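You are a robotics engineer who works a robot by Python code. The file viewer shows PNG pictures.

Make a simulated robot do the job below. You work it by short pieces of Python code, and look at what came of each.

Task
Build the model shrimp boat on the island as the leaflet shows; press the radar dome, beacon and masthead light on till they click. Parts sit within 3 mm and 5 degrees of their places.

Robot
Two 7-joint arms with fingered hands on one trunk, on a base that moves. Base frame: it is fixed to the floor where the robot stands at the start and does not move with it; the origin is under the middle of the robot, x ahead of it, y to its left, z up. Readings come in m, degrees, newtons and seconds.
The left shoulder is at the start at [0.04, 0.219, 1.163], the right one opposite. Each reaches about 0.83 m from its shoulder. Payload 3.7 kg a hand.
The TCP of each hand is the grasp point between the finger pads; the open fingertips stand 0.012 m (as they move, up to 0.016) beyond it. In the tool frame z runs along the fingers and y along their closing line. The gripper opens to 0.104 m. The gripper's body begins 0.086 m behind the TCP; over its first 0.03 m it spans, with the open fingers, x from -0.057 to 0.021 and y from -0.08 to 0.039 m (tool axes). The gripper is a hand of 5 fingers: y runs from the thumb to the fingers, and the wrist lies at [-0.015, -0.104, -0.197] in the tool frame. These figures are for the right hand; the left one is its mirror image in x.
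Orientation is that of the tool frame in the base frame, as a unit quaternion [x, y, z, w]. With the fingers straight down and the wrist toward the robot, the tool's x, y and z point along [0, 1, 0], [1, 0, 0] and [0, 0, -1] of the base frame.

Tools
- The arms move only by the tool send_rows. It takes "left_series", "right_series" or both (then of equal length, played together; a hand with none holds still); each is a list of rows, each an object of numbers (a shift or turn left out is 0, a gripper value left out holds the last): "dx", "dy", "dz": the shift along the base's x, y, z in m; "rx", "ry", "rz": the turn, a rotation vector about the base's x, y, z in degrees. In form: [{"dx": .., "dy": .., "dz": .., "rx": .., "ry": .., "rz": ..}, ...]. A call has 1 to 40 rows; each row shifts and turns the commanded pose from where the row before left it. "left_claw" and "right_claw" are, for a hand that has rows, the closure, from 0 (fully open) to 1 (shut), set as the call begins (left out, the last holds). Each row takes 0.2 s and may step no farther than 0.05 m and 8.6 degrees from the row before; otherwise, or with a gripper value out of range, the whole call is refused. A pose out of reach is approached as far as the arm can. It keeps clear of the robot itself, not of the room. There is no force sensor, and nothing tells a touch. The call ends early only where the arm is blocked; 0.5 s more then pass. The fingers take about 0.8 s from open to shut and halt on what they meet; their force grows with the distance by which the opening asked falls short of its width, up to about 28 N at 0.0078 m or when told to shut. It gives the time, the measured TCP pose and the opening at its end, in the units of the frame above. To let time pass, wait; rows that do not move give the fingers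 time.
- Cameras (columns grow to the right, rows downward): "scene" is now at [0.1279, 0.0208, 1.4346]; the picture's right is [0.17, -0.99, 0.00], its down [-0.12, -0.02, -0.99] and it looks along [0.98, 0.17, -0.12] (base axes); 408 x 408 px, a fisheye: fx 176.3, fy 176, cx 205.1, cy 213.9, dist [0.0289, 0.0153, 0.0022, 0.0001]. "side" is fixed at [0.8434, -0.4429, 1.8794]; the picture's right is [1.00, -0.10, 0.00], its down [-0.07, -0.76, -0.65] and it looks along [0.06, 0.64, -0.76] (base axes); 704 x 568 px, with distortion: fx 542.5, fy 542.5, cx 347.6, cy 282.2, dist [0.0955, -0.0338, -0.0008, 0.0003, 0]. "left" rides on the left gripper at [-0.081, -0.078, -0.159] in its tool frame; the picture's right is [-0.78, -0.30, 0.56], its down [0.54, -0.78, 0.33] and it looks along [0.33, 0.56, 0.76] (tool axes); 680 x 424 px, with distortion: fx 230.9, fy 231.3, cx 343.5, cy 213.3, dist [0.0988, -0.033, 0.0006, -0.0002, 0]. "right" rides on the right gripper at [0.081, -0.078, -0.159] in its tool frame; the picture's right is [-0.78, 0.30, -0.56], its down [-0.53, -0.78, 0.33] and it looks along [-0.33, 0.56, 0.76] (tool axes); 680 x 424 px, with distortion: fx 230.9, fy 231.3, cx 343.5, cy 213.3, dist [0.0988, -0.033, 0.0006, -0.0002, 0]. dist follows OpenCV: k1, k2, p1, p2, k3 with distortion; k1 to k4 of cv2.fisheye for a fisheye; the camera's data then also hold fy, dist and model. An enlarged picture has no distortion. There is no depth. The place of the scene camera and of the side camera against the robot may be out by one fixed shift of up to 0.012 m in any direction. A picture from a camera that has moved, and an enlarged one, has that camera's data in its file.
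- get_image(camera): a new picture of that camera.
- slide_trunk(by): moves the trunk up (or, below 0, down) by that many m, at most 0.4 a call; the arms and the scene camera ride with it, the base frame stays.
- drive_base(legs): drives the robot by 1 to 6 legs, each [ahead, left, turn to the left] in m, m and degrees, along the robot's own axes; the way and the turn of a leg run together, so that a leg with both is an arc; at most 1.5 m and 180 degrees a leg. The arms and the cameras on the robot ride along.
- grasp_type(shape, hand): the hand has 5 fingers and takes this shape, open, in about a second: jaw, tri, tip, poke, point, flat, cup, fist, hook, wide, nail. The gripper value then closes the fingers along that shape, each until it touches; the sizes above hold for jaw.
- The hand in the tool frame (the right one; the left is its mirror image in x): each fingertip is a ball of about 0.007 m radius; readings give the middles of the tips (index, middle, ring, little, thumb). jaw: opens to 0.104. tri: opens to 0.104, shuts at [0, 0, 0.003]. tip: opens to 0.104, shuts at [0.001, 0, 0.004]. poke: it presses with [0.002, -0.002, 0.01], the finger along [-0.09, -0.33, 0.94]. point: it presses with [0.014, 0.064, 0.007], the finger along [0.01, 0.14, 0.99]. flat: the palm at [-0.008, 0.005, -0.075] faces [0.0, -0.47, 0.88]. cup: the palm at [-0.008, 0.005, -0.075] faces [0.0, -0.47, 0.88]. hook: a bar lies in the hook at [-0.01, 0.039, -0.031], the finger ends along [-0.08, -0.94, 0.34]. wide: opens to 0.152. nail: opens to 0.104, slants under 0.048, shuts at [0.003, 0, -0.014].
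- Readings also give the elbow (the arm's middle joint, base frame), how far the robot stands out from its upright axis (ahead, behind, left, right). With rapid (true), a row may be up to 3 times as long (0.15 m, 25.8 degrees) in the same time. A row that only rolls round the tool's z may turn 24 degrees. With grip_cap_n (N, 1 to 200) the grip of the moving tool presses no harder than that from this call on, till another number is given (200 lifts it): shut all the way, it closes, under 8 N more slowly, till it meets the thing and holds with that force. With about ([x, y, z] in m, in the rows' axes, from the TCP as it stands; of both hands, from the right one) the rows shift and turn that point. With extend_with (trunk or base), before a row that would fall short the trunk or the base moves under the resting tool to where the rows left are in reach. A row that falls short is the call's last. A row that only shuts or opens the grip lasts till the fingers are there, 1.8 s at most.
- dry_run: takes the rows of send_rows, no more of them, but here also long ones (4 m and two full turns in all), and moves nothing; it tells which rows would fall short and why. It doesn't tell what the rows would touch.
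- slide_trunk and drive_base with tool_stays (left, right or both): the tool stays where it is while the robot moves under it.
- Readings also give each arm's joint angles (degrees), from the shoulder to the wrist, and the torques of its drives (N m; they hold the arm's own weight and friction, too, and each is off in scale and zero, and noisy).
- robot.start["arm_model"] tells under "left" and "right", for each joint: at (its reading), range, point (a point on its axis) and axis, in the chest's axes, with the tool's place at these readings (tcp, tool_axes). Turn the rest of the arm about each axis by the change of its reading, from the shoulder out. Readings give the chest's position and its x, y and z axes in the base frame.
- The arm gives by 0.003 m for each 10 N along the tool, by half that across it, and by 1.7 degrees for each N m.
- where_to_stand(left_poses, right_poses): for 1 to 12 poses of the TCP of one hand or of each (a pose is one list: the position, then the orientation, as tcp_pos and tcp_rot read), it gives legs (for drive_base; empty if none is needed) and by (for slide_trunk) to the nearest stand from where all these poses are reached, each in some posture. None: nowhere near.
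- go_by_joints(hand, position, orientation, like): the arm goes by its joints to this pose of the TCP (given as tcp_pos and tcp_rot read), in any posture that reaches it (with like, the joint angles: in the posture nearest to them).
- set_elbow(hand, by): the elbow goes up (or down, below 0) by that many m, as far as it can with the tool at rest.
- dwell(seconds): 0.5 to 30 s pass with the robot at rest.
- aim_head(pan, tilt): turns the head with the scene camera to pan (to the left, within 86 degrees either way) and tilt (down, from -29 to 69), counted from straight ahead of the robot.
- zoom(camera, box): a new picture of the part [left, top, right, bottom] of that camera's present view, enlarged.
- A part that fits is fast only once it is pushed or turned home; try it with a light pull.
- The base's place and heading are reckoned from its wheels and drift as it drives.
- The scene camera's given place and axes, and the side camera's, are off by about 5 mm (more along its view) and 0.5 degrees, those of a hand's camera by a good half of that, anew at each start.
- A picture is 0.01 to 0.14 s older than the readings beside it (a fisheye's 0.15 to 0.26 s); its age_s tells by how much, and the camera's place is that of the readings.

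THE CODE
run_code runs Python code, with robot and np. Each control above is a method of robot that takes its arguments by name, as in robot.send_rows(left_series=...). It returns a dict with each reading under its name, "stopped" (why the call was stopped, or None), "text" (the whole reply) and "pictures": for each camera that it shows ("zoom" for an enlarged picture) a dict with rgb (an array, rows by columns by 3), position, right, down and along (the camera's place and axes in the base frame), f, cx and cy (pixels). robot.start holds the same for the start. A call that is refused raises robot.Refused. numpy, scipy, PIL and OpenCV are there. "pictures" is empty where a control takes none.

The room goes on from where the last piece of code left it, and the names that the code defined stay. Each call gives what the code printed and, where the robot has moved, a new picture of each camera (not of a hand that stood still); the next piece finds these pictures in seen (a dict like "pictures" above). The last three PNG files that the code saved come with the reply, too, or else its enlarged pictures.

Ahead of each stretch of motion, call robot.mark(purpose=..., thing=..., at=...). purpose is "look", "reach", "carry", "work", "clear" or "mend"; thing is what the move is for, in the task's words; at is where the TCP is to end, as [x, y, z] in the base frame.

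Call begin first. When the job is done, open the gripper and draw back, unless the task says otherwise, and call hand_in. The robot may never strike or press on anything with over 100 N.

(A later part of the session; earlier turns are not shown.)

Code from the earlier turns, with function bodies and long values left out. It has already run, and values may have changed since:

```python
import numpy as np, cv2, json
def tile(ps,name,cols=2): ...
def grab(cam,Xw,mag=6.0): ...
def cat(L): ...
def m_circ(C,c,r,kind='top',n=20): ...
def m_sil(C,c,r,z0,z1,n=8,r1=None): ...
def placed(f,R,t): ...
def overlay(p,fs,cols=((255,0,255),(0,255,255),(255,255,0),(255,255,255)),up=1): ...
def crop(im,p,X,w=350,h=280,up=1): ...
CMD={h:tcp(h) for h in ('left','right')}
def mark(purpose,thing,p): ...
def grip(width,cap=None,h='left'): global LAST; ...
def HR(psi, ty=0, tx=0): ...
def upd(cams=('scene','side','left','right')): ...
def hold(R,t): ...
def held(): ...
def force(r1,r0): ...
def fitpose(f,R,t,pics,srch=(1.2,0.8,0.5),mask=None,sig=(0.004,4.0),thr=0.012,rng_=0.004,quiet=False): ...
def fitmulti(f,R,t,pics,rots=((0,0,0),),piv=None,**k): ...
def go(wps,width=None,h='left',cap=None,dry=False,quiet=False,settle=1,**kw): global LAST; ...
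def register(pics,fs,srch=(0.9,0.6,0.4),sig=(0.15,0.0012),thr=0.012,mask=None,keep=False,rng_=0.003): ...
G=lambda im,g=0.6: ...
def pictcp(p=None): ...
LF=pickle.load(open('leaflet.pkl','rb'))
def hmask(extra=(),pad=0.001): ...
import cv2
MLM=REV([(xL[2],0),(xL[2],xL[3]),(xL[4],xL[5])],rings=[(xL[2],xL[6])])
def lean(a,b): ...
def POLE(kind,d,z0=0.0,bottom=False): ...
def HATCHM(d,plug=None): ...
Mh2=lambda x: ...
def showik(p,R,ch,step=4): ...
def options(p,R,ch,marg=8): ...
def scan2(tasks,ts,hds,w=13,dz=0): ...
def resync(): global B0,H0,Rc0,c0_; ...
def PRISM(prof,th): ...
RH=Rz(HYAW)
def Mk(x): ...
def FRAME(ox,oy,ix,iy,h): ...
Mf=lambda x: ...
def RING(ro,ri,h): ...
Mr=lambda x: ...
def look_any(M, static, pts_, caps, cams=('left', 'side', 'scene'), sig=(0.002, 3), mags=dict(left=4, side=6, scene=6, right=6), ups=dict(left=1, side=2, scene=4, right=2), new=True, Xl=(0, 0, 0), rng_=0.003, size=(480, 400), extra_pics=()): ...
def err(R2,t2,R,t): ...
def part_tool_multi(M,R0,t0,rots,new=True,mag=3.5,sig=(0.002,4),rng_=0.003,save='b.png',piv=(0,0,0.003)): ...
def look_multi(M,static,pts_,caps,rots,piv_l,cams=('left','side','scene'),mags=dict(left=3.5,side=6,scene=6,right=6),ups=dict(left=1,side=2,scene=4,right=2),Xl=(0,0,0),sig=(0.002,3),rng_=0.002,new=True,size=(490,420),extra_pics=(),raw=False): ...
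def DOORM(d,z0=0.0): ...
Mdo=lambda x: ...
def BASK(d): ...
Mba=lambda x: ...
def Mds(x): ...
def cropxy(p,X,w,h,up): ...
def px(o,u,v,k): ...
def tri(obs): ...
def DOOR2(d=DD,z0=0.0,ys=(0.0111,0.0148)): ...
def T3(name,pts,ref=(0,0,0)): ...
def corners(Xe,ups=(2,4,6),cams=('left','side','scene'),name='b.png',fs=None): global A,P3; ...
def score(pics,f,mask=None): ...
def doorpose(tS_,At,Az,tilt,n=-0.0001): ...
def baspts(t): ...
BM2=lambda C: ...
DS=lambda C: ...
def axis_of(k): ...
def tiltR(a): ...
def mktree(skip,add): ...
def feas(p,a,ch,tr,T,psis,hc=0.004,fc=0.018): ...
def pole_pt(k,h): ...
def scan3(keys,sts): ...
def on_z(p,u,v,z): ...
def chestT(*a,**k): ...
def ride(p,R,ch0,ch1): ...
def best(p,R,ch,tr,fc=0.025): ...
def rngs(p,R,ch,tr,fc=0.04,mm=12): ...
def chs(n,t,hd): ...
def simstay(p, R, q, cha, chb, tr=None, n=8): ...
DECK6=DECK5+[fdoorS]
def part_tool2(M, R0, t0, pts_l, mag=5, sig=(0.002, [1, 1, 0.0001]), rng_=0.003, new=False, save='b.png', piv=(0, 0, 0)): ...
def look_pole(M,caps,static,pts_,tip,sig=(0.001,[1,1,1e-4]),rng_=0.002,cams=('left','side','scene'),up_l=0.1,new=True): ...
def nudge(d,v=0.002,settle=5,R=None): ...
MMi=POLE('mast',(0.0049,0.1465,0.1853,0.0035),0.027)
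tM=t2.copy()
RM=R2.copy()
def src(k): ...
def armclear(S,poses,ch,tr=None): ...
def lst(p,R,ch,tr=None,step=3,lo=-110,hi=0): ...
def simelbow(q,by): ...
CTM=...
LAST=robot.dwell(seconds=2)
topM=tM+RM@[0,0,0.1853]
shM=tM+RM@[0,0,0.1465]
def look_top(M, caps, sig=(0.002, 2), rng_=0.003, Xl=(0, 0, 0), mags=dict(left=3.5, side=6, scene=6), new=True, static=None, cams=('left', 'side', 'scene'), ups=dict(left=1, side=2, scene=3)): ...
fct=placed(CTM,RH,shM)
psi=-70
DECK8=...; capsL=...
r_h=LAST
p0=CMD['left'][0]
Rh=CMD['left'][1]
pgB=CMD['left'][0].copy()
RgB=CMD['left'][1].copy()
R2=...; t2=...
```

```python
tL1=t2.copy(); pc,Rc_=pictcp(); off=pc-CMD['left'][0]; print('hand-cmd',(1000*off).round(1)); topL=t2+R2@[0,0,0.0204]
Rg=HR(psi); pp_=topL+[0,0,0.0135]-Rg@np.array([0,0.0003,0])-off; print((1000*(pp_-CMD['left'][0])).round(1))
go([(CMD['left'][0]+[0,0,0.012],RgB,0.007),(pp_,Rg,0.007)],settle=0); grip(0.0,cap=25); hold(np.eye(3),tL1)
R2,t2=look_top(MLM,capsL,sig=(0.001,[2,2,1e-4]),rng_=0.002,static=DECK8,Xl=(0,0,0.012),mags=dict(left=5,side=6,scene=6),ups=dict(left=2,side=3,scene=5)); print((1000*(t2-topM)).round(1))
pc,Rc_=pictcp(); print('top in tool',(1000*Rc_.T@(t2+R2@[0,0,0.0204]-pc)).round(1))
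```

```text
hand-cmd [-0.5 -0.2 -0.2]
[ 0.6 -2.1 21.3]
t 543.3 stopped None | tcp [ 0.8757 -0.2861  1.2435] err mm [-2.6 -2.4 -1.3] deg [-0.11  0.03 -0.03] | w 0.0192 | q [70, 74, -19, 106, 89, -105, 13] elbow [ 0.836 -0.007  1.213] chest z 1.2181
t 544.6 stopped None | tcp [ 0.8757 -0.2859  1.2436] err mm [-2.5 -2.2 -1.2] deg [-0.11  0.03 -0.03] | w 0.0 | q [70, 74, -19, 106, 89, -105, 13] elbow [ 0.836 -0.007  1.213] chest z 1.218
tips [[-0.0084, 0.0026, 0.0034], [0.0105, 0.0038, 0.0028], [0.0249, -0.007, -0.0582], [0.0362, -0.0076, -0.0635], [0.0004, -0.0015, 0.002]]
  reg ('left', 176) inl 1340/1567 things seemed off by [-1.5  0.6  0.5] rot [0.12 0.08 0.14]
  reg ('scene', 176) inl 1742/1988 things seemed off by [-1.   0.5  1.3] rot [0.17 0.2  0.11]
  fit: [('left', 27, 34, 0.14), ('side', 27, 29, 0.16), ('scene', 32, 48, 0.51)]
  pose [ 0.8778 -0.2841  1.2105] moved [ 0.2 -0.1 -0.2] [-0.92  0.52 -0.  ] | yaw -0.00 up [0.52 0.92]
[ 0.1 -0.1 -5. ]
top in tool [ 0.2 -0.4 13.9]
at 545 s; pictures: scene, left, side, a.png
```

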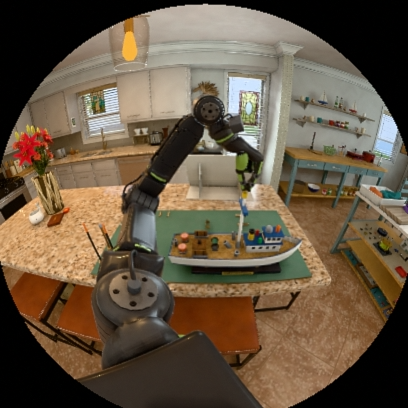

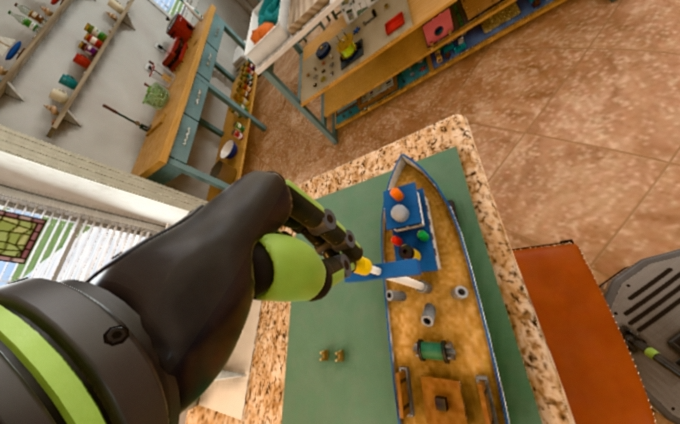

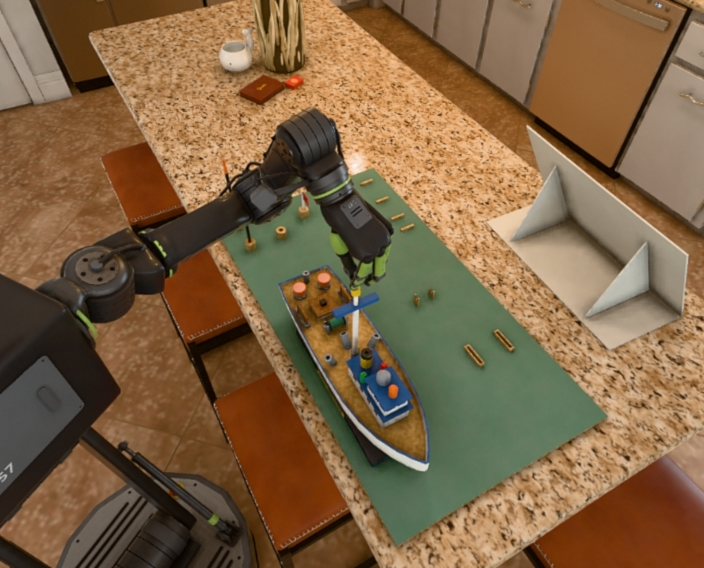

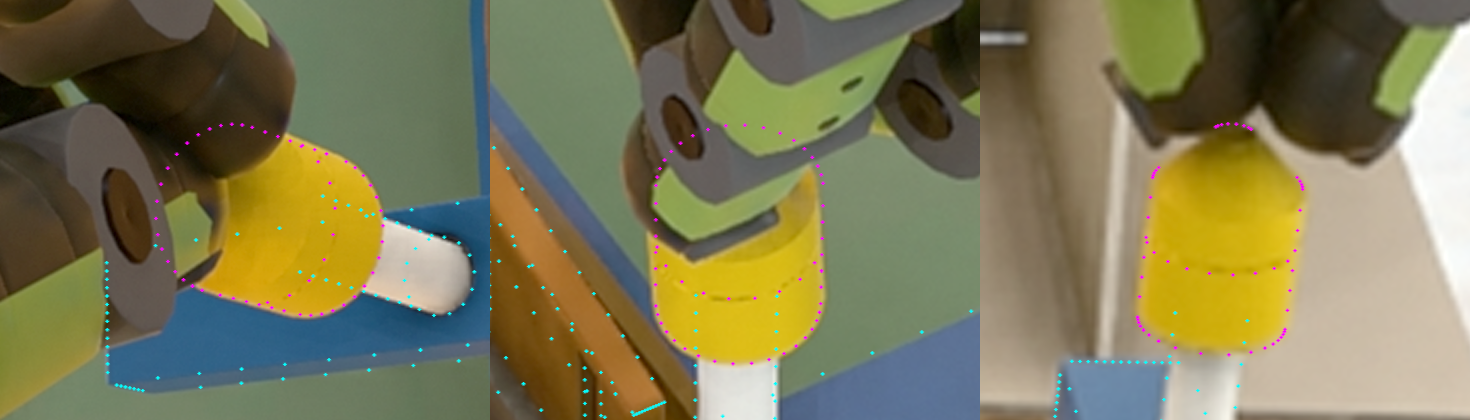

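```python
r_h=LAST; p1=CMD['left'][0]+Rg@np.array([0,-0.0008,0.001]); pe=p1+[0,0,-0.0125]
mark('work','masthead light',pe); go([(p1,Rg,0.002),(pe,Rg,0.0025)],settle=3); force(LAST,r_h); print(LAST['left_fingertips'])
hold(np.eye(3),tL1-[0,0,0.002])
MLlow=lambda C: cat([m_sil(C,(0,0),0.0071,0.001,0.013,8),m_circ(C,(0,0,0),0.0071,'front',20),m_circ(C,(0,0,0.0087),0.0071,'front',14)])
R2,t2=look_top(MLlow,capsL,sig=(0.002,[1,1,1e-4]),rng_=0.003,static=DECK6,Xl=(0,0,0.005),mags=dict(left=5,side=6,scene=6),ups=dict(left=2,side=3,scene=5)); print((1000*(t2-topM)).round(1))
```

```text
t 547.0 stopped None | tcp [ 0.8741 -0.284   1.2377] err mm [-3.8 -1.   6.4] deg [-1.01 -0.46  0.11] | w 0.0 | q [67, 77, -18, 108, 90, -102, 13] elbow [0.833 0.008 1.214] chest z 1.2175
  dtorque [-5.84 -0.06 -4.75  0.37  0.24 -1.84 -0.21] force on hand ~ [-0.7 -2.3 16.1]
[[-0.0083, 0.002, 0.0025], [0.0115, 0.0018, 0.0018], [0.0241, -0.0055, -0.0646], [0.0368, -0.0047, -0.0715], [0.0003, 0.0039, 0.0]]
  reg ('left', 177) inl 1099/1250 things seemed off by [-1.7  0.4  1. ] rot [-0.01  0.07  0.05]
  reg ('scene', 177) inl 1516/1755 things seemed off by [-0.   0.7  0.3] rot [0.01 0.08 0.03]
  fit: [('left', 9, 15, 0.24), ('side', 9, 11, 0.09), ('scene', 21, 27, 0.31)]
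  pose [ 0.877  -0.2822  1.2103] moved [-0.6  1.9  1.6] [ 0.61  0.59 -0.  ] | yaw 0.00 up [ 0.59 -0.61]
[-0.7  1.9 -5.2]
at 547 s; pictures: scene, left, side, a.png
```

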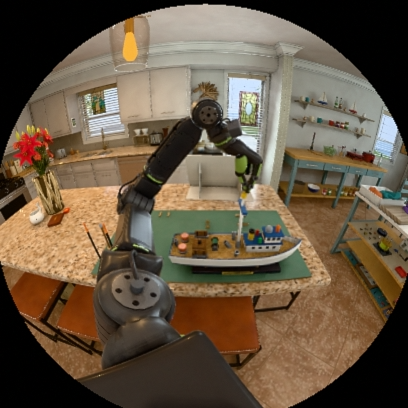

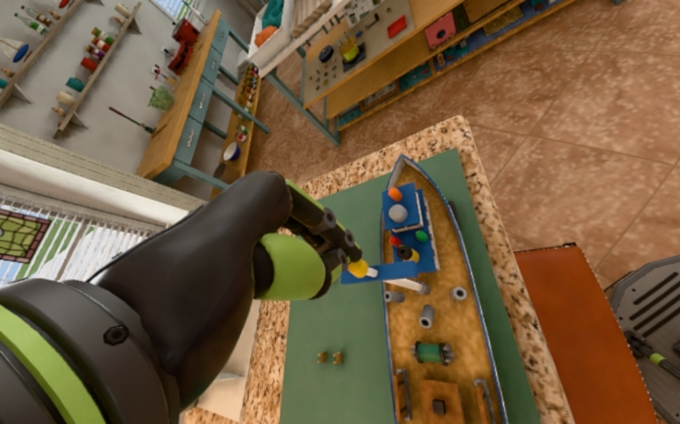

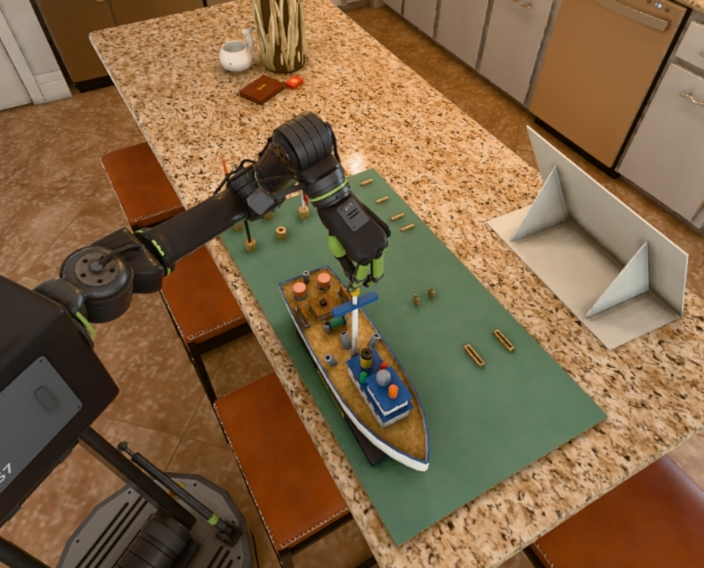

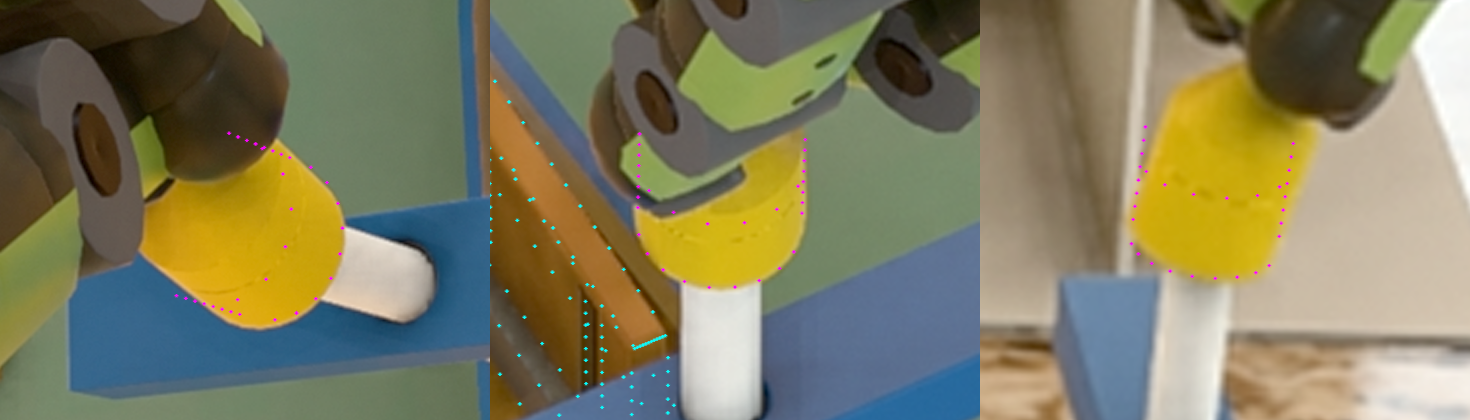

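```python
im=np.array(LF[('right',2,3)]); im2=np.array(LF[('right',2,2)]); im3=np.array(LF[('right',2,0)])
def big(im,b,s): return G(cv2.resize(im[b[1]:b[3],b[0]:b[2]],None,fx=s,fy=s,interpolation=cv2.INTER_CUBIC),0.75)
tile([big(im,(260,185,360,405),4.5),big(im2,(255,235,355,455),4.5),big(im3,(220,270,330,490),4.5)],'a.png',3)
```

```text
at 547 s; pictures: a.png
```

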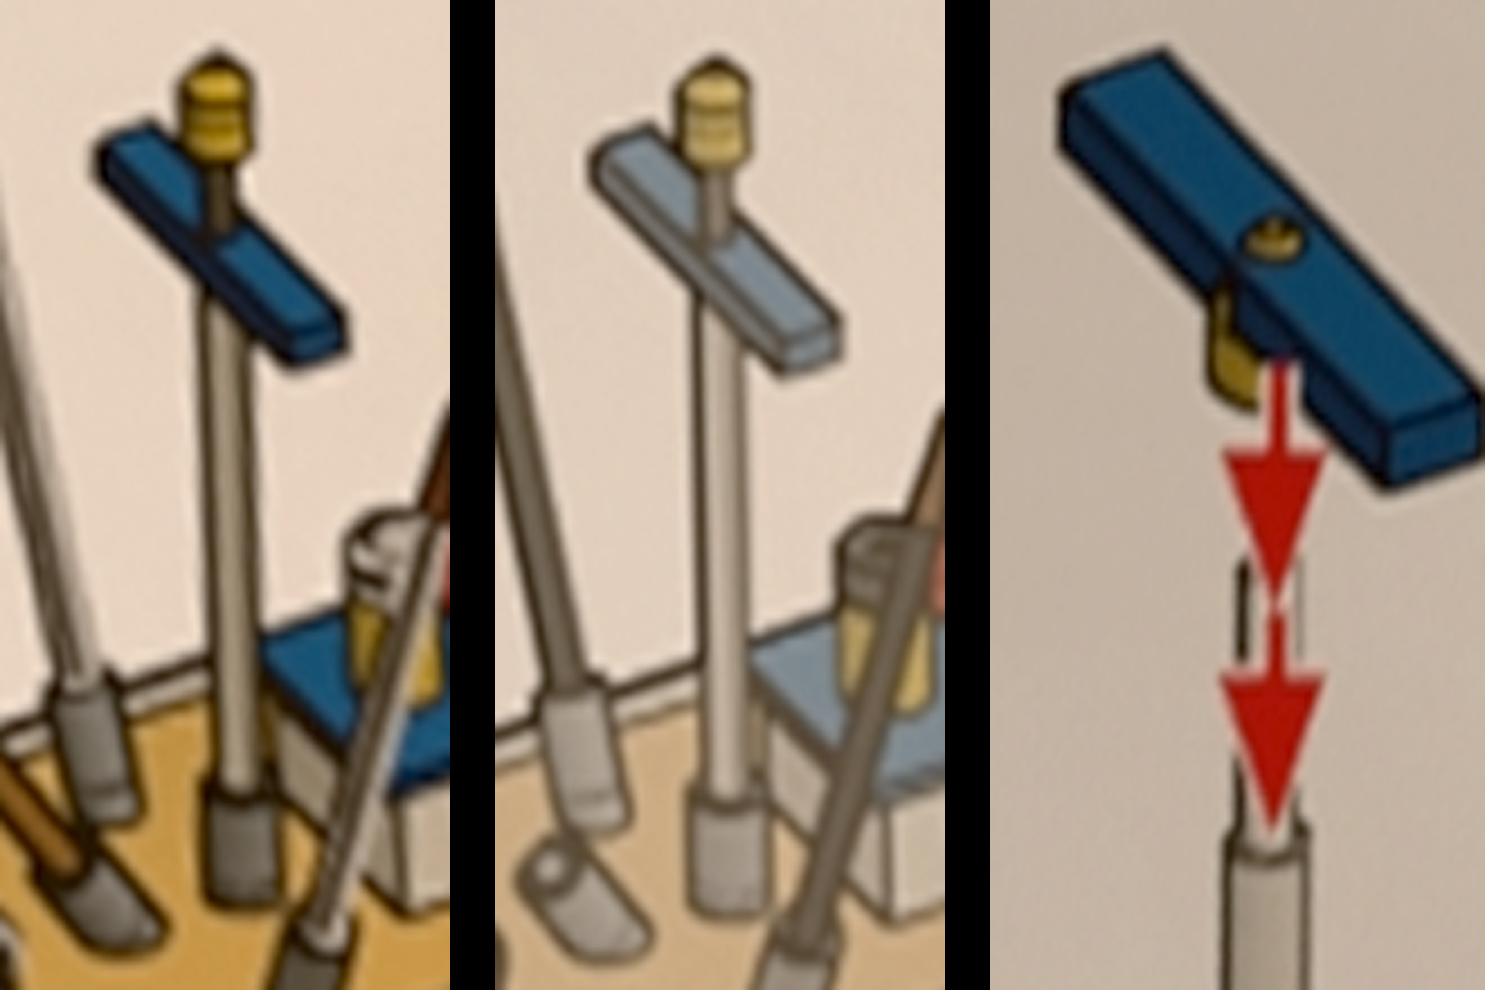

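```python
hold(np.eye(3),topM+[-0.0007,0.0022,-0.005]); R1,t1=held(); m=hmask(); X=t1+[0,0,0.005]
ps=[grab(c,X,mg) for c,mg in (('left',5),('side',6),('scene',6))]
R2,t2=fitmulti(MLlow,R1,t1,ps,rots=[(0,0,0),(6,0,0),(12,0,0),(12,5,0),(8,5,0),(15,3,0)],piv=t1+[0,0,0.003],mask=m,sig=(0.002,[4,4,1e-4]),rng_=0.002); print((1000*(t2-topM)).round(1))
Rm2,tm2=fitpose(POLE('mast',(0.0049,0.143,0.180,0.0035),0.027),RM,tM,ps+[grab(c,tM+[0,0,0.06],6) for c in ('side','scene')],mask=m,sig=([0.0005,0.0005,1e-5],[1,1,1e-4]),rng_=0); print('mast top',(1000*(tm2+Rm2@[0,0,0.1853]-topM)).round(1))
tile([G(crop(overlay(p,[placed(MLM,R2,t2),placed(MMi,Rm2,tm2)],up=u),p,X,490,420,u),0.75) for p,u in zip(ps,(2,3,5))],'a.png',3)
pc,Rc_=pictcp(); print('top in tool',(1000*Rc_.T@(t2+R2@[0,0,0.0204]-pc)).round(1),'tool y',Rc_[:,1].round(2))
```

```text
scores [29.34, 31.06, 36.19, 36.22, 34.86, 35.98]
  fit: [('left', 16, 19, 0.09), ('side', 9, 12, 0.15), ('scene', 27, 31, 0.3)]
  pose [ 0.8768 -0.2809  1.2101] moved [-0.   0.   0.1] [-0.09 -0.27 -0.  ] | yaw 0.76 up [  3.54 -14.89]
[-0.9  3.1 -5.4]
  fit: [('left', 41, 47, 0.16), ('side', 51, 52, 0.09), ('scene', 47, 48, 0.25), ('side', 61, 64, 0.09), ('scene', 60, 63, 0.08)]
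  pose [ 0.8777 -0.2847  1.0302] moved [ 0.1 -0.   0. ] [-0.69 -0.18  0.  ] | yaw 0.00 up [-0.16  0.88]
mast top [-0.5  2.2 -0. ]
top in tool [ 1.9  3.  10.1] tool y [ 0.34 -0.94  0.02]
at 547 s; pictures: a.png
```

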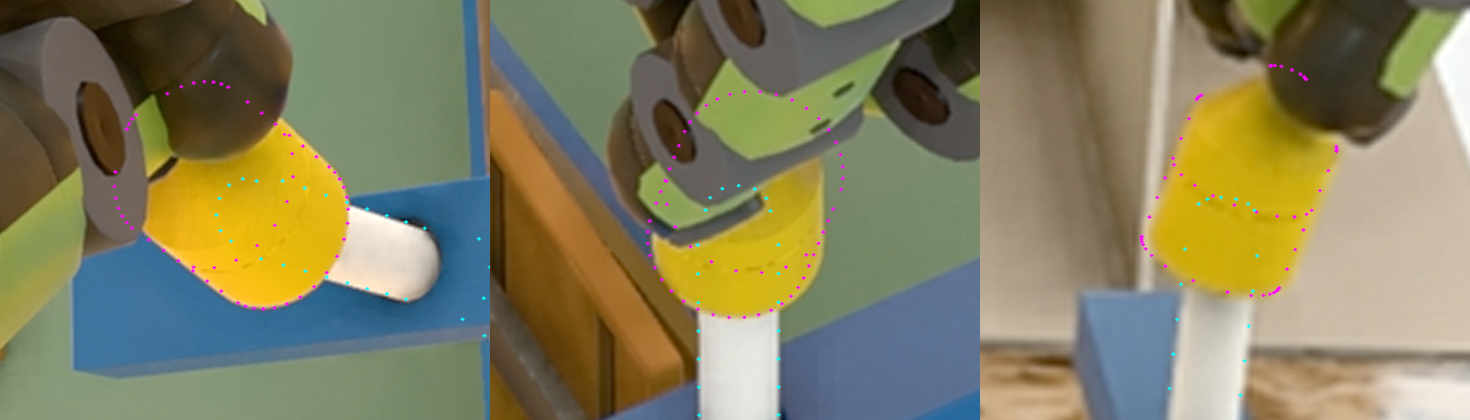

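```python
mark('mend','masthead light',CMD['left'][0]+[0.0003,0.0034,-0.0005]); nudge([0.0003,0.0034,-0.0005],v=0.001,settle=4); force(LAST,r_h); print(LAST['left_fingertips'])
def look_light(z0=-0.005,rots=((0,0,0),(6,0,0),(12,0,0),(-6,0,0),(-12,0,0),(0,6,0),(0,-6,0)),dt=0.001,M=None,new=True):
    if new: upd()
    m=hmask(); t1=topM+[0,dt,z0]; X=t1+[0,0,0.005]; ps=[]
    for c,mg in (('left',5),('side',6),('scene',6)):
        p=grab(c,X,mg); ps.append(p)
        if c!='side': register([grab(c,np.array([0.878,-0.26,1.05]),3 if c=='left' else 6),grab(c,np.array([0.878,-0.17,1.04]),3 if c=='left' else 6)],DECK6,mask=m)
    R2,t2=fitmulti(M or MLlow,np.eye(3),t1,ps,rots=rots,piv=t1+[0,0,0.003],mask=m,sig=(0.002,[3,3,1e-4]),rng_=0.004); print('light-top of mast',(1000*(t2-topM)).round(1))
    tile([G(crop(overlay(p,[placed(MLM,R2,t2),fct],up=u),p,X,490,420,u),0.75) for p,u in zip(ps,(2,3,5))],'a.png',3); return R2,t2
R2,t2=look_light()
```

```text
t 549.2 stopped None | tcp [ 0.8752 -0.2807  1.236 ] err mm [-3.  -1.1  5.2] deg [-0.44 -0.21  0.11] | w 0.0 | q [66, 78, -18, 108, 91, -101, 13] elbow [0.832 0.012 1.214] chest z 1.2175
  dtorque [-4.8   0.77 -3.    0.43  0.17 -1.08 -0.13] force on hand ~ [-0.8 -3.3 11.7]
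[[-0.0083, 0.002, 0.0025], [0.0115, 0.0018, 0.0018], [0.0241, -0.0055, -0.0646], [0.0368, -0.0047, -0.0715], [0.0003, 0.0039, 0.0]]
  reg ('left', 178) inl 1054/1211 things seemed off by [-0.1 -0.1 -0. ] rot [ 0.02  0.07 -0.02]
  reg ('scene', 178) inl 1529/1753 things seemed off by [-0.5  0.6  0.7] rot [0.03 0.06 0.04]
  scores [40.64, 40.4, 40.27, 38.15, 36.71, 39.87, 43.28]
  fit: [('left', 18, 18, 0.04), ('side', 14, 19, 0.08), ('scene', 16, 28, 0.14)]
  pose [ 0.8781 -0.2801  1.2056] moved [-0.1  0.   0. ] [0.5  0.58 0.  ] | yaw -0.31 up [-5.28 -3.  ]
light-top of mast [ 0.4  3.9 -9.9]
at 549 s; pictures: scene, left, side, a.png
```

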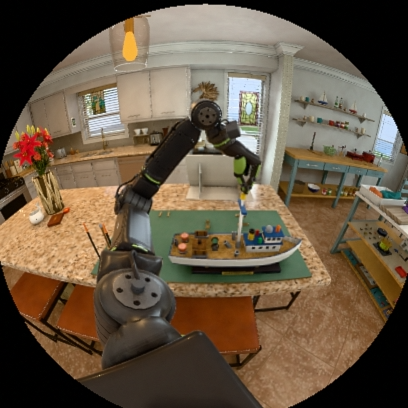

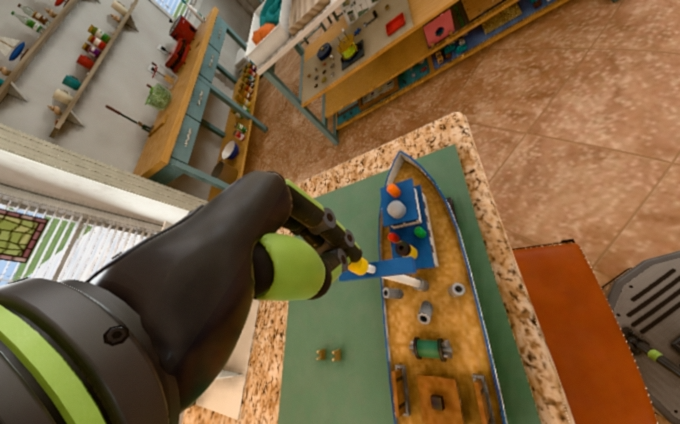

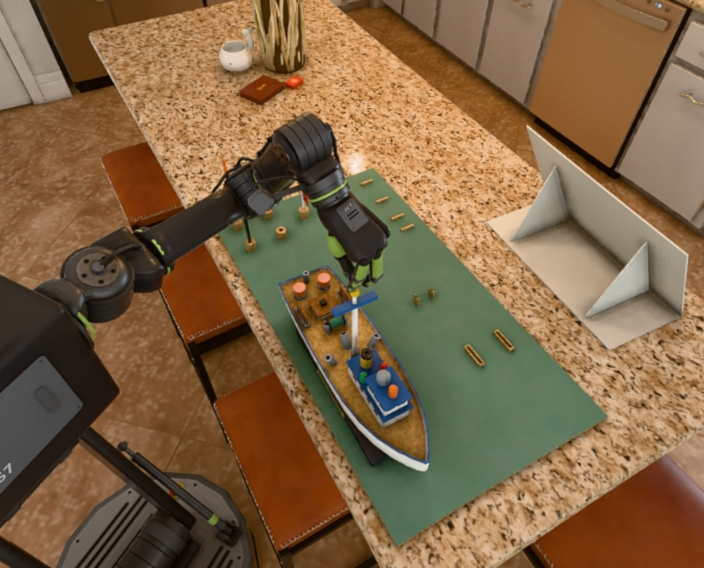

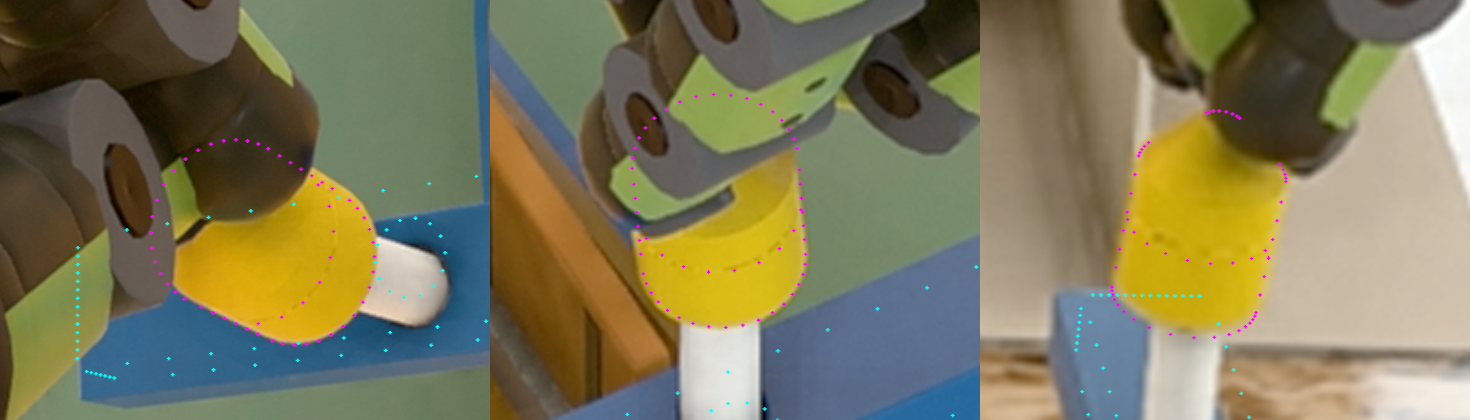

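```python
mark('work','masthead light',CMD['left'][0]+[0.0012,0.0,-0.0035]); nudge([0.0012,0.0,-0.0035],v=0.0012,settle=4); force(LAST,r_h); print(LAST['left_fingertips'])
R2,t2=look_light(z0=-0.009,dt=0.003,rots=((0,0,0),(4,0,0),(-4,0,0),(0,4,0),(0,-4,0)))
```

```text
t 551.0 stopped None | tcp [ 0.8756 -0.2808  1.2356] err mm [-3.9 -1.2  8.3] deg [-0.89 -0.46  0.11] | w 0.0 | q [65, 78, -18, 108, 91, -100, 13] elbow [0.829 0.019 1.216] chest z 1.2175
  dtorque [-6.26  0.31 -4.87  0.22  0.18 -1.8  -0.2 ] force on hand ~ [-1.6 -3.1 16.8]
[[-0.0083, 0.002, 0.0025], [0.0115, 0.0018, 0.0018], [0.0241, -0.0055, -0.0646], [0.0368, -0.0047, -0.0715], [0.0003, 0.0039, 0.0]]
  reg ('left', 179) inl 1015/1176 things seemed off by [-0.5  0.1 -0.2] rot [-0.    0.05  0.04]
  reg ('scene', 179) inl 1518/1745 things seemed off by [0.1 0.7 0.4] rot [0.02 0.09 0.04]
  scores [40.7, 42.41, 39.15, 41.05, 38.73]
  fit: [('left', 16, 19, 0.07), ('side', 14, 20, 0.18), ('scene', 26, 30, 0.2)]
  pose [ 0.8781 -0.2801  1.2057] moved [ 0.1  0.  -0. ] [ 0.14 -0.29 -0.  ] | yaw 0.00 up [-0.2  -6.21]
light-top of mast [ 0.4  3.9 -9.8]
at 551 s; pictures: scene, side, a.png
```

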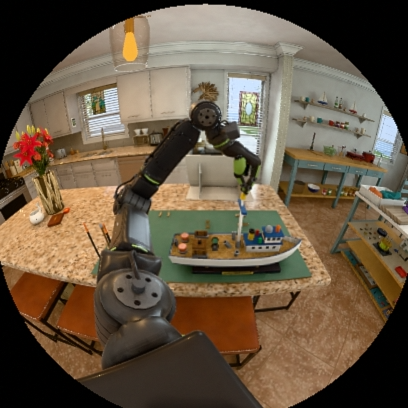

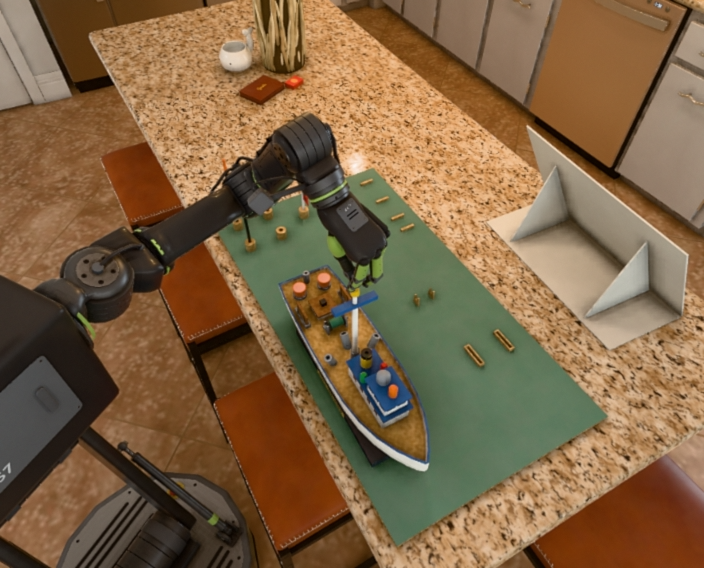

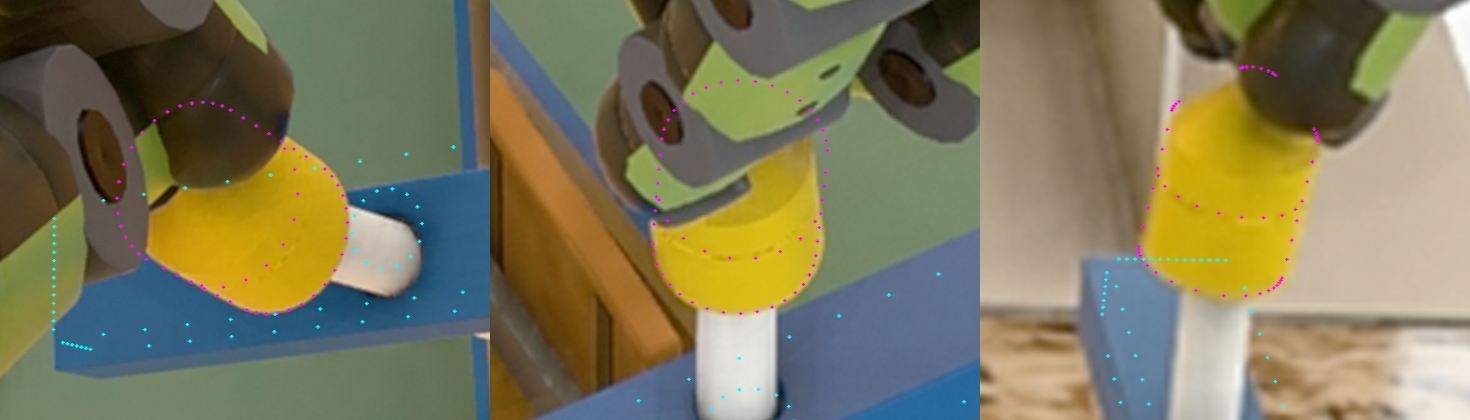

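```python
pu=np.array([pp_[0],pp_[1]+0.001,pp_[2]-0.003]); go([(pu,Rg,0.004)],settle=4); force(LAST,r_h)
R2,t2=look_light(z0=-0.009,dt=0.001,rots=((0,0,0),(4,0,0),(-4,0,0),(0,4,0),(0,-4,0)),M=MLM)
ps=[grab(c,tM+[0,0,h],6) for c in ('side','scene') for h in (0.06,0.14)]; Rm2,tm2=fitpose(POLE('mast',(0.0049,0.143,0.174,0.0035),0.027),RM,tM,ps,mask=hmask(),sig=([0.0005,0.0005,1e-5],[1,1,1e-4]),rng_=0); print('mast top',(1000*(tm2+Rm2@[0,0,0.1853]-topM)).round(1))
```

```text
t 553.1 stopped None | tcp [ 0.8757 -0.2847  1.2412] err mm [-2.5 -2.  -0.6] deg [ 0.01 -0.08 -0.03] | w 0.0 | q [69, 75, -19, 106, 90, -104, 13] elbow [0.835 0.    1.212] chest z 1.2173
  dtorque [-0.27  0.85  0.31 -0.27  0.06 -0.01 -0.03] force on hand ~ [-0.8 -1.7 -0. ]
  reg ('left', 180) inl 1022/1185 things seemed off by [-0.8  0.5  0.1] rot [-0.03  0.09  0.08]
  reg ('scene', 180) inl 1539/1752 things seemed off by [-0.3  0.6  0.5] rot [-0.02  0.07  0.03]
  scores [58.41, 56.99, 58.41, 58.26, 58.35]
  fit: [('left', 26, 34, 0.1), ('side', 26, 32, 0.17), ('scene', 25, 52, 0.61)]
  pose [ 0.8781 -0.285   1.206 ] moved [ 0. -0.  0.] [-0.11 -0.26 -0.  ] | yaw -0.04 up [-1.23 -0.77]
light-top of mast [ 0.4 -1.  -9.5]
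  fit: [('side', 63, 66, 0.09), ('side', 60, 65, 0.1), ('scene', 58, 64, 0.06), ('scene', 58, 64, 0.06)]
  pose [ 0.8778 -0.2847  1.0302] moved [ 0.2 -0.1  0. ] [ 0.37 -0.05 -0.  ] | yaw -0.00 up [-0.02 -0.17]
mast top [ 0.  -1.3  0. ]
at 553 s; pictures: scene, left, side, a.png
```

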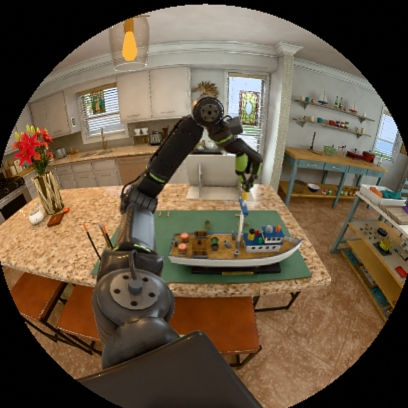

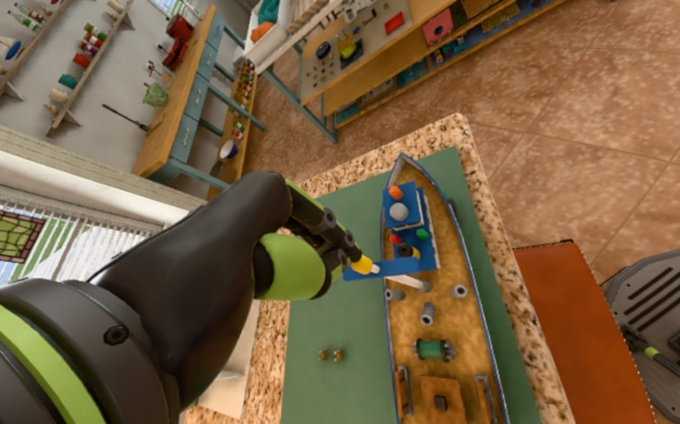

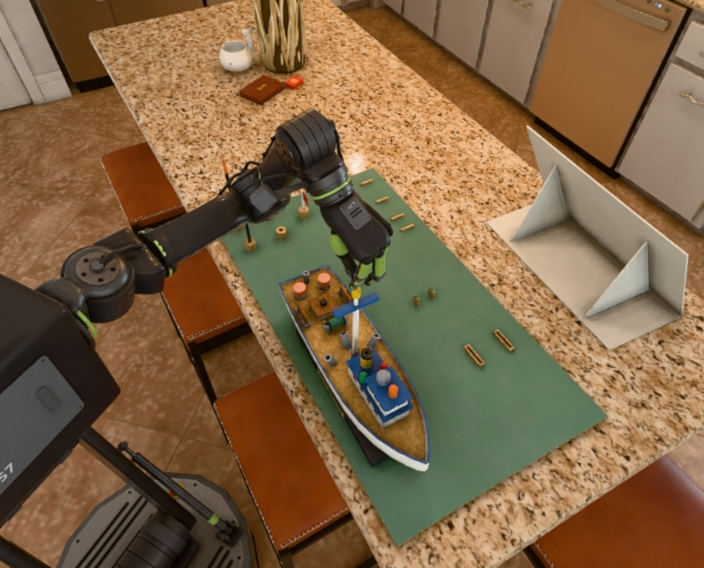

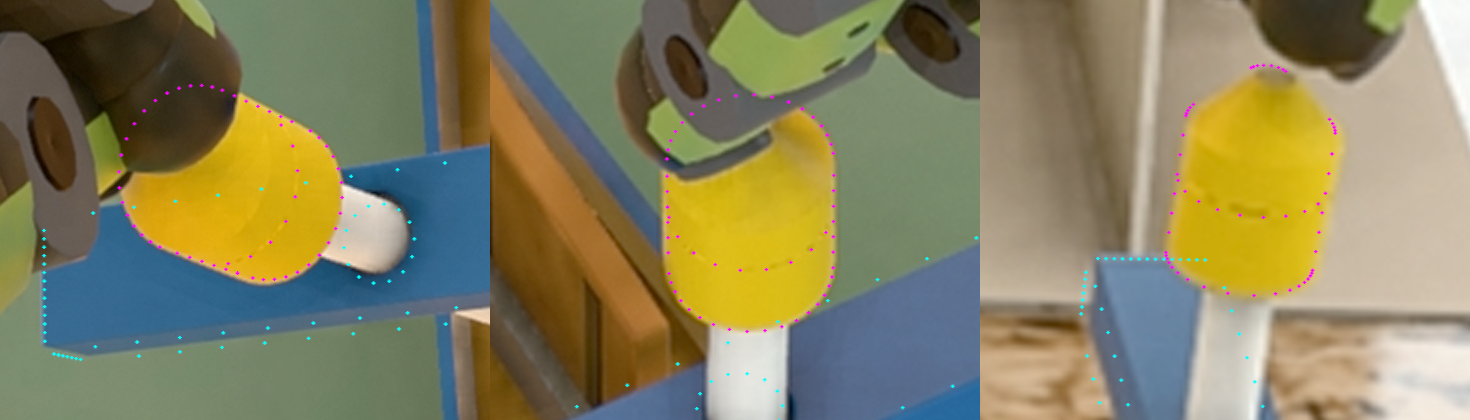

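```python
tL2=t2.copy(); pc,Rc_=pictcp(); off=pc-CMD['left'][0]; print((1000*off).round(1))
pgB2=tL2+[-0.0002,0.0002,0.0095]-Rg@np.array([-0.0002,0.001,0.0037])-off
mark('work','masthead light',pgB2); grip(0.021); go([(pgB2,Rg,0.007)],settle=1); grip(0.002,cap=3); r_h=LAST; upd()
Xs=np.array([0.8779,-0.2847,1.196]); pre=[grab('side',Xs,6),grab('scene',Xs,6)]
go([(pgB2+[0,0,0.0035],Rg,0.0012)],settle=4); force(LAST,r_h); print(LAST['left_fingertips']); upd(); post=[grab('side',Xs,6),grab('scene',Xs,6)]
tile([G(crop(overlay(p,[placed(MLM,np.eye(3),tL2),fct],up=u),p,Xs,700,520,u),0.75) for p,u in zip(pre+post,(2,4,2,4))],'a.png',2)
```

```text
[-0.3 -1.1 -0.1]
t 554.1 stopped None | tcp [ 0.8758 -0.2846  1.2412] err mm [-2.5 -1.9 -0.6] deg [ 0.01 -0.08 -0.03] | w 0.0198 | q [69, 75, -19, 106, 90, -104, 13] elbow [0.837 0.001 1.213] chest z 1.2173
tips [[-0.0092, 0.0169, 0.0048], [0.0097, 0.0165, 0.0042], [0.0248, -0.0072, -0.056], [0.0363, -0.0079, -0.0615], [0.0008, -0.0188, 0.0039]]
t 555.4 stopped None | tcp [ 0.8754 -0.2835  1.2183] err mm [-2.6 -0.8 -1. ] deg [ 0.01 -0.08 -0.03] | w 0.0203 | q [62, 80, -18, 110, 92, -97, 13] elbow [0.824 0.024 1.215] chest z 1.2173
t 556.5 stopped None | tcp [ 0.8756 -0.2845  1.2188] err mm [-2.4 -1.8 -0.5] deg [ 0.01 -0.08 -0.03] | w 0.0077 | q [61, 80, -18, 110, 92, -97, 13] elbow [0.824 0.024 1.215] chest z 1.2173
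tips [[-0.0082, 0.0086, 0.0045], [0.0085, 0.0106, 0.0036], [0.025, -0.0076, -0.0568], [0.0358, -0.0072, -0.0635], [-0.0003, -0.0137, 0.0033]]
t 558.5 stopped None | tcp [ 0.8754 -0.2836  1.2231] err mm [-2.6 -0.9  0.3] deg [ 0.01 -0.08 -0.03] | w 0.0053 | q [63, 79, -18, 109, 91, -98, 13] elbow [0.822 0.021 1.214] chest z 1.2173
  dtorque [ 0.73 -0.61 -0.23  0.07  0.    0.01 -0.03] force on hand ~ [ 0.5  1.3 -0.7]
[[-0.0082, 0.0086, 0.0045], [0.0085, 0.0106, 0.0036], [0.025, -0.006, -0.0596], [0.0364, -0.0072, -0.066], [-0.0003, -0.0137, 0.0033]]
at 559 s; pictures: scene, left, side, a.png
```

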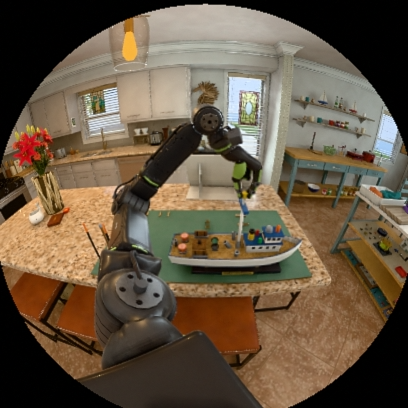

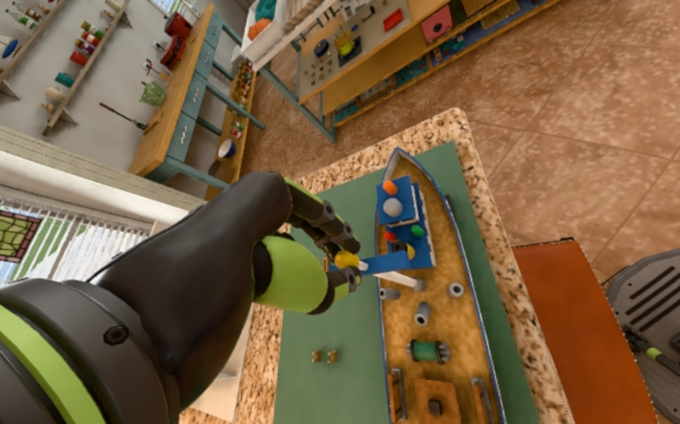

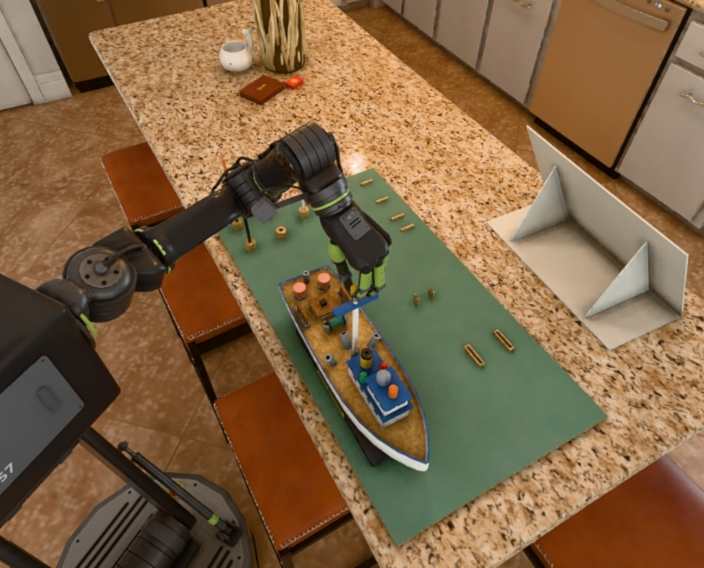

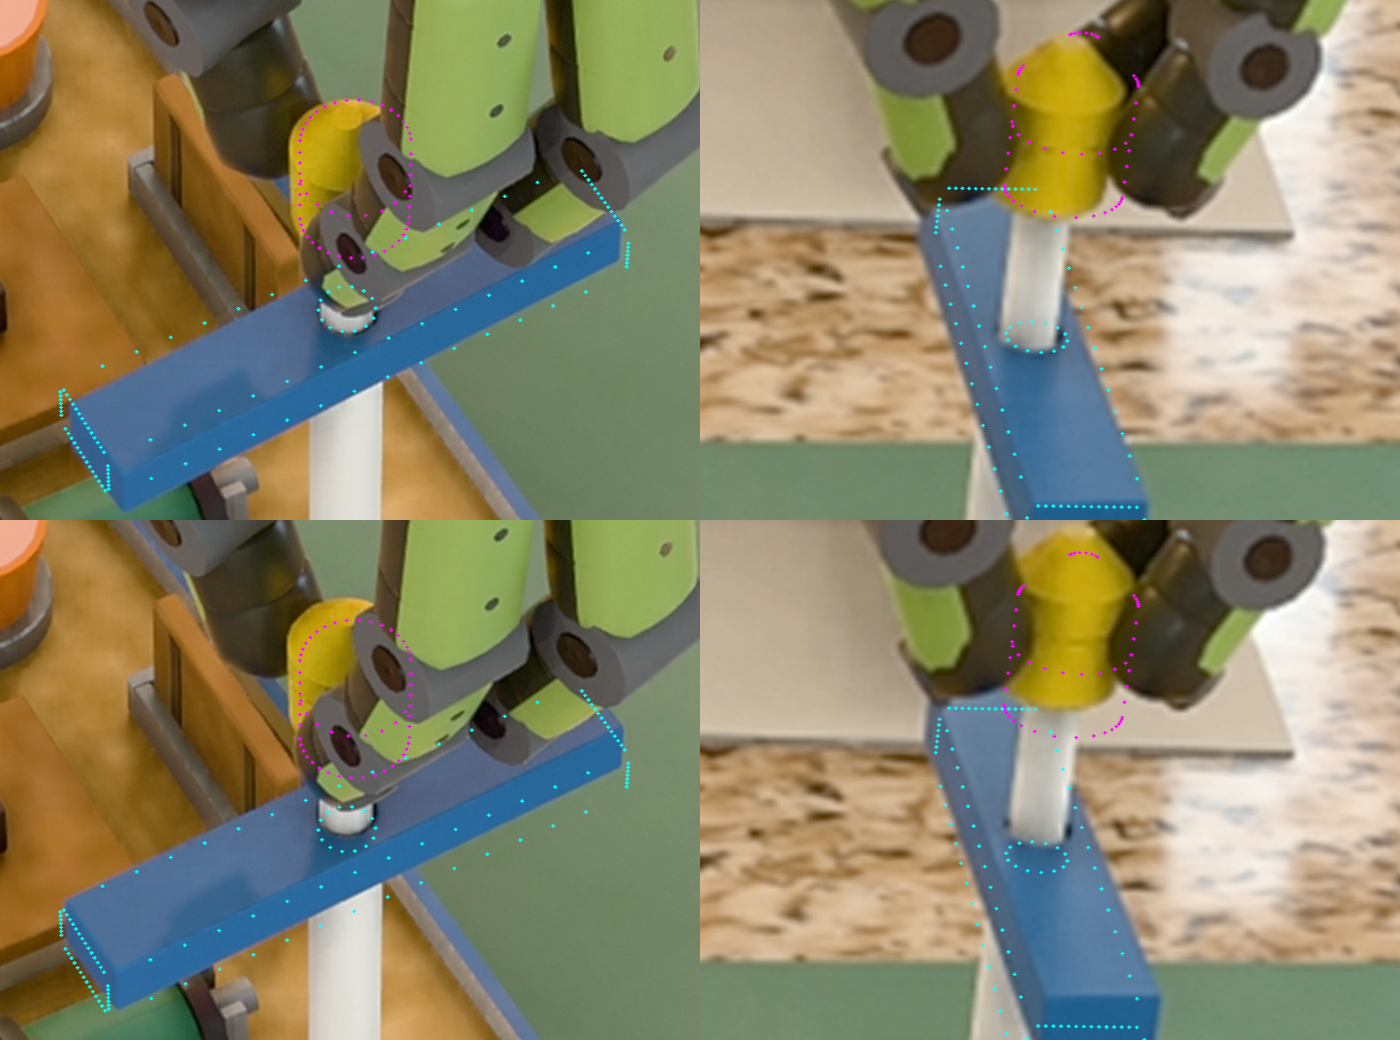

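```python
import inspect
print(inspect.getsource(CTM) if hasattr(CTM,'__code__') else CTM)
upd(); m=hmask(); X=shM+[0,0,0.006]; ps=[]
for c,mg in (('left',3.5),('side',6),('scene',6)):
    p=grab(c,X,mg); ps.append(p)
    if c!='side': register([grab(c,np.array([0.878,-0.26,1.05]),3 if c=='left' else 6),grab(c,np.array([0.878,-0.17,1.04]),3 if c=='left' else 6)],DECK6,mask=m)
print(fct, Rct if 'Rct' in globals() else None)
R2,t2=fitmulti(CTM,RH,shM+[0,0,0.004],ps,rots=((0,0,0),(0,0,3),(0,0,-3),(0,0,6)),mask=m,sig=(0.002,[1,1,4]),rng_=0.004)
print('ct - shoulder',(1000*(t2-shM)).round(1))
tile([G(crop(overlay(p,[placed(CTM,R2,t2)],up=u),p,X,490,420,u),0.75) for p,u in zip(ps,(1,2,3))]+[G(crop(overlay(p,[],up=u),p,X,490,420,u),0.75) for p,u in zip(ps,(1,2,3))],'a.png',3)
```

```text
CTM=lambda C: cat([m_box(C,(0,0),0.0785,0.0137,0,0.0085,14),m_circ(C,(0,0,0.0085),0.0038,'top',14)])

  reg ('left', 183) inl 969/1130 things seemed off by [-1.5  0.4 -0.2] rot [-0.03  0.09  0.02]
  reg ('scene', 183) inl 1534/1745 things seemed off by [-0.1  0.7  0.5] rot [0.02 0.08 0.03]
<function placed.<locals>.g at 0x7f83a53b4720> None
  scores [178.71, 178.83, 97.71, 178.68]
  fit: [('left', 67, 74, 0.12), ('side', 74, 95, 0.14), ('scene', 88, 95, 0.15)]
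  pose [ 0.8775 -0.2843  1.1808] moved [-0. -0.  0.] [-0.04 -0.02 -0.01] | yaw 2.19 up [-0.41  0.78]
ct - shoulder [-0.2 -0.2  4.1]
at 559 s; pictures: a.png
```

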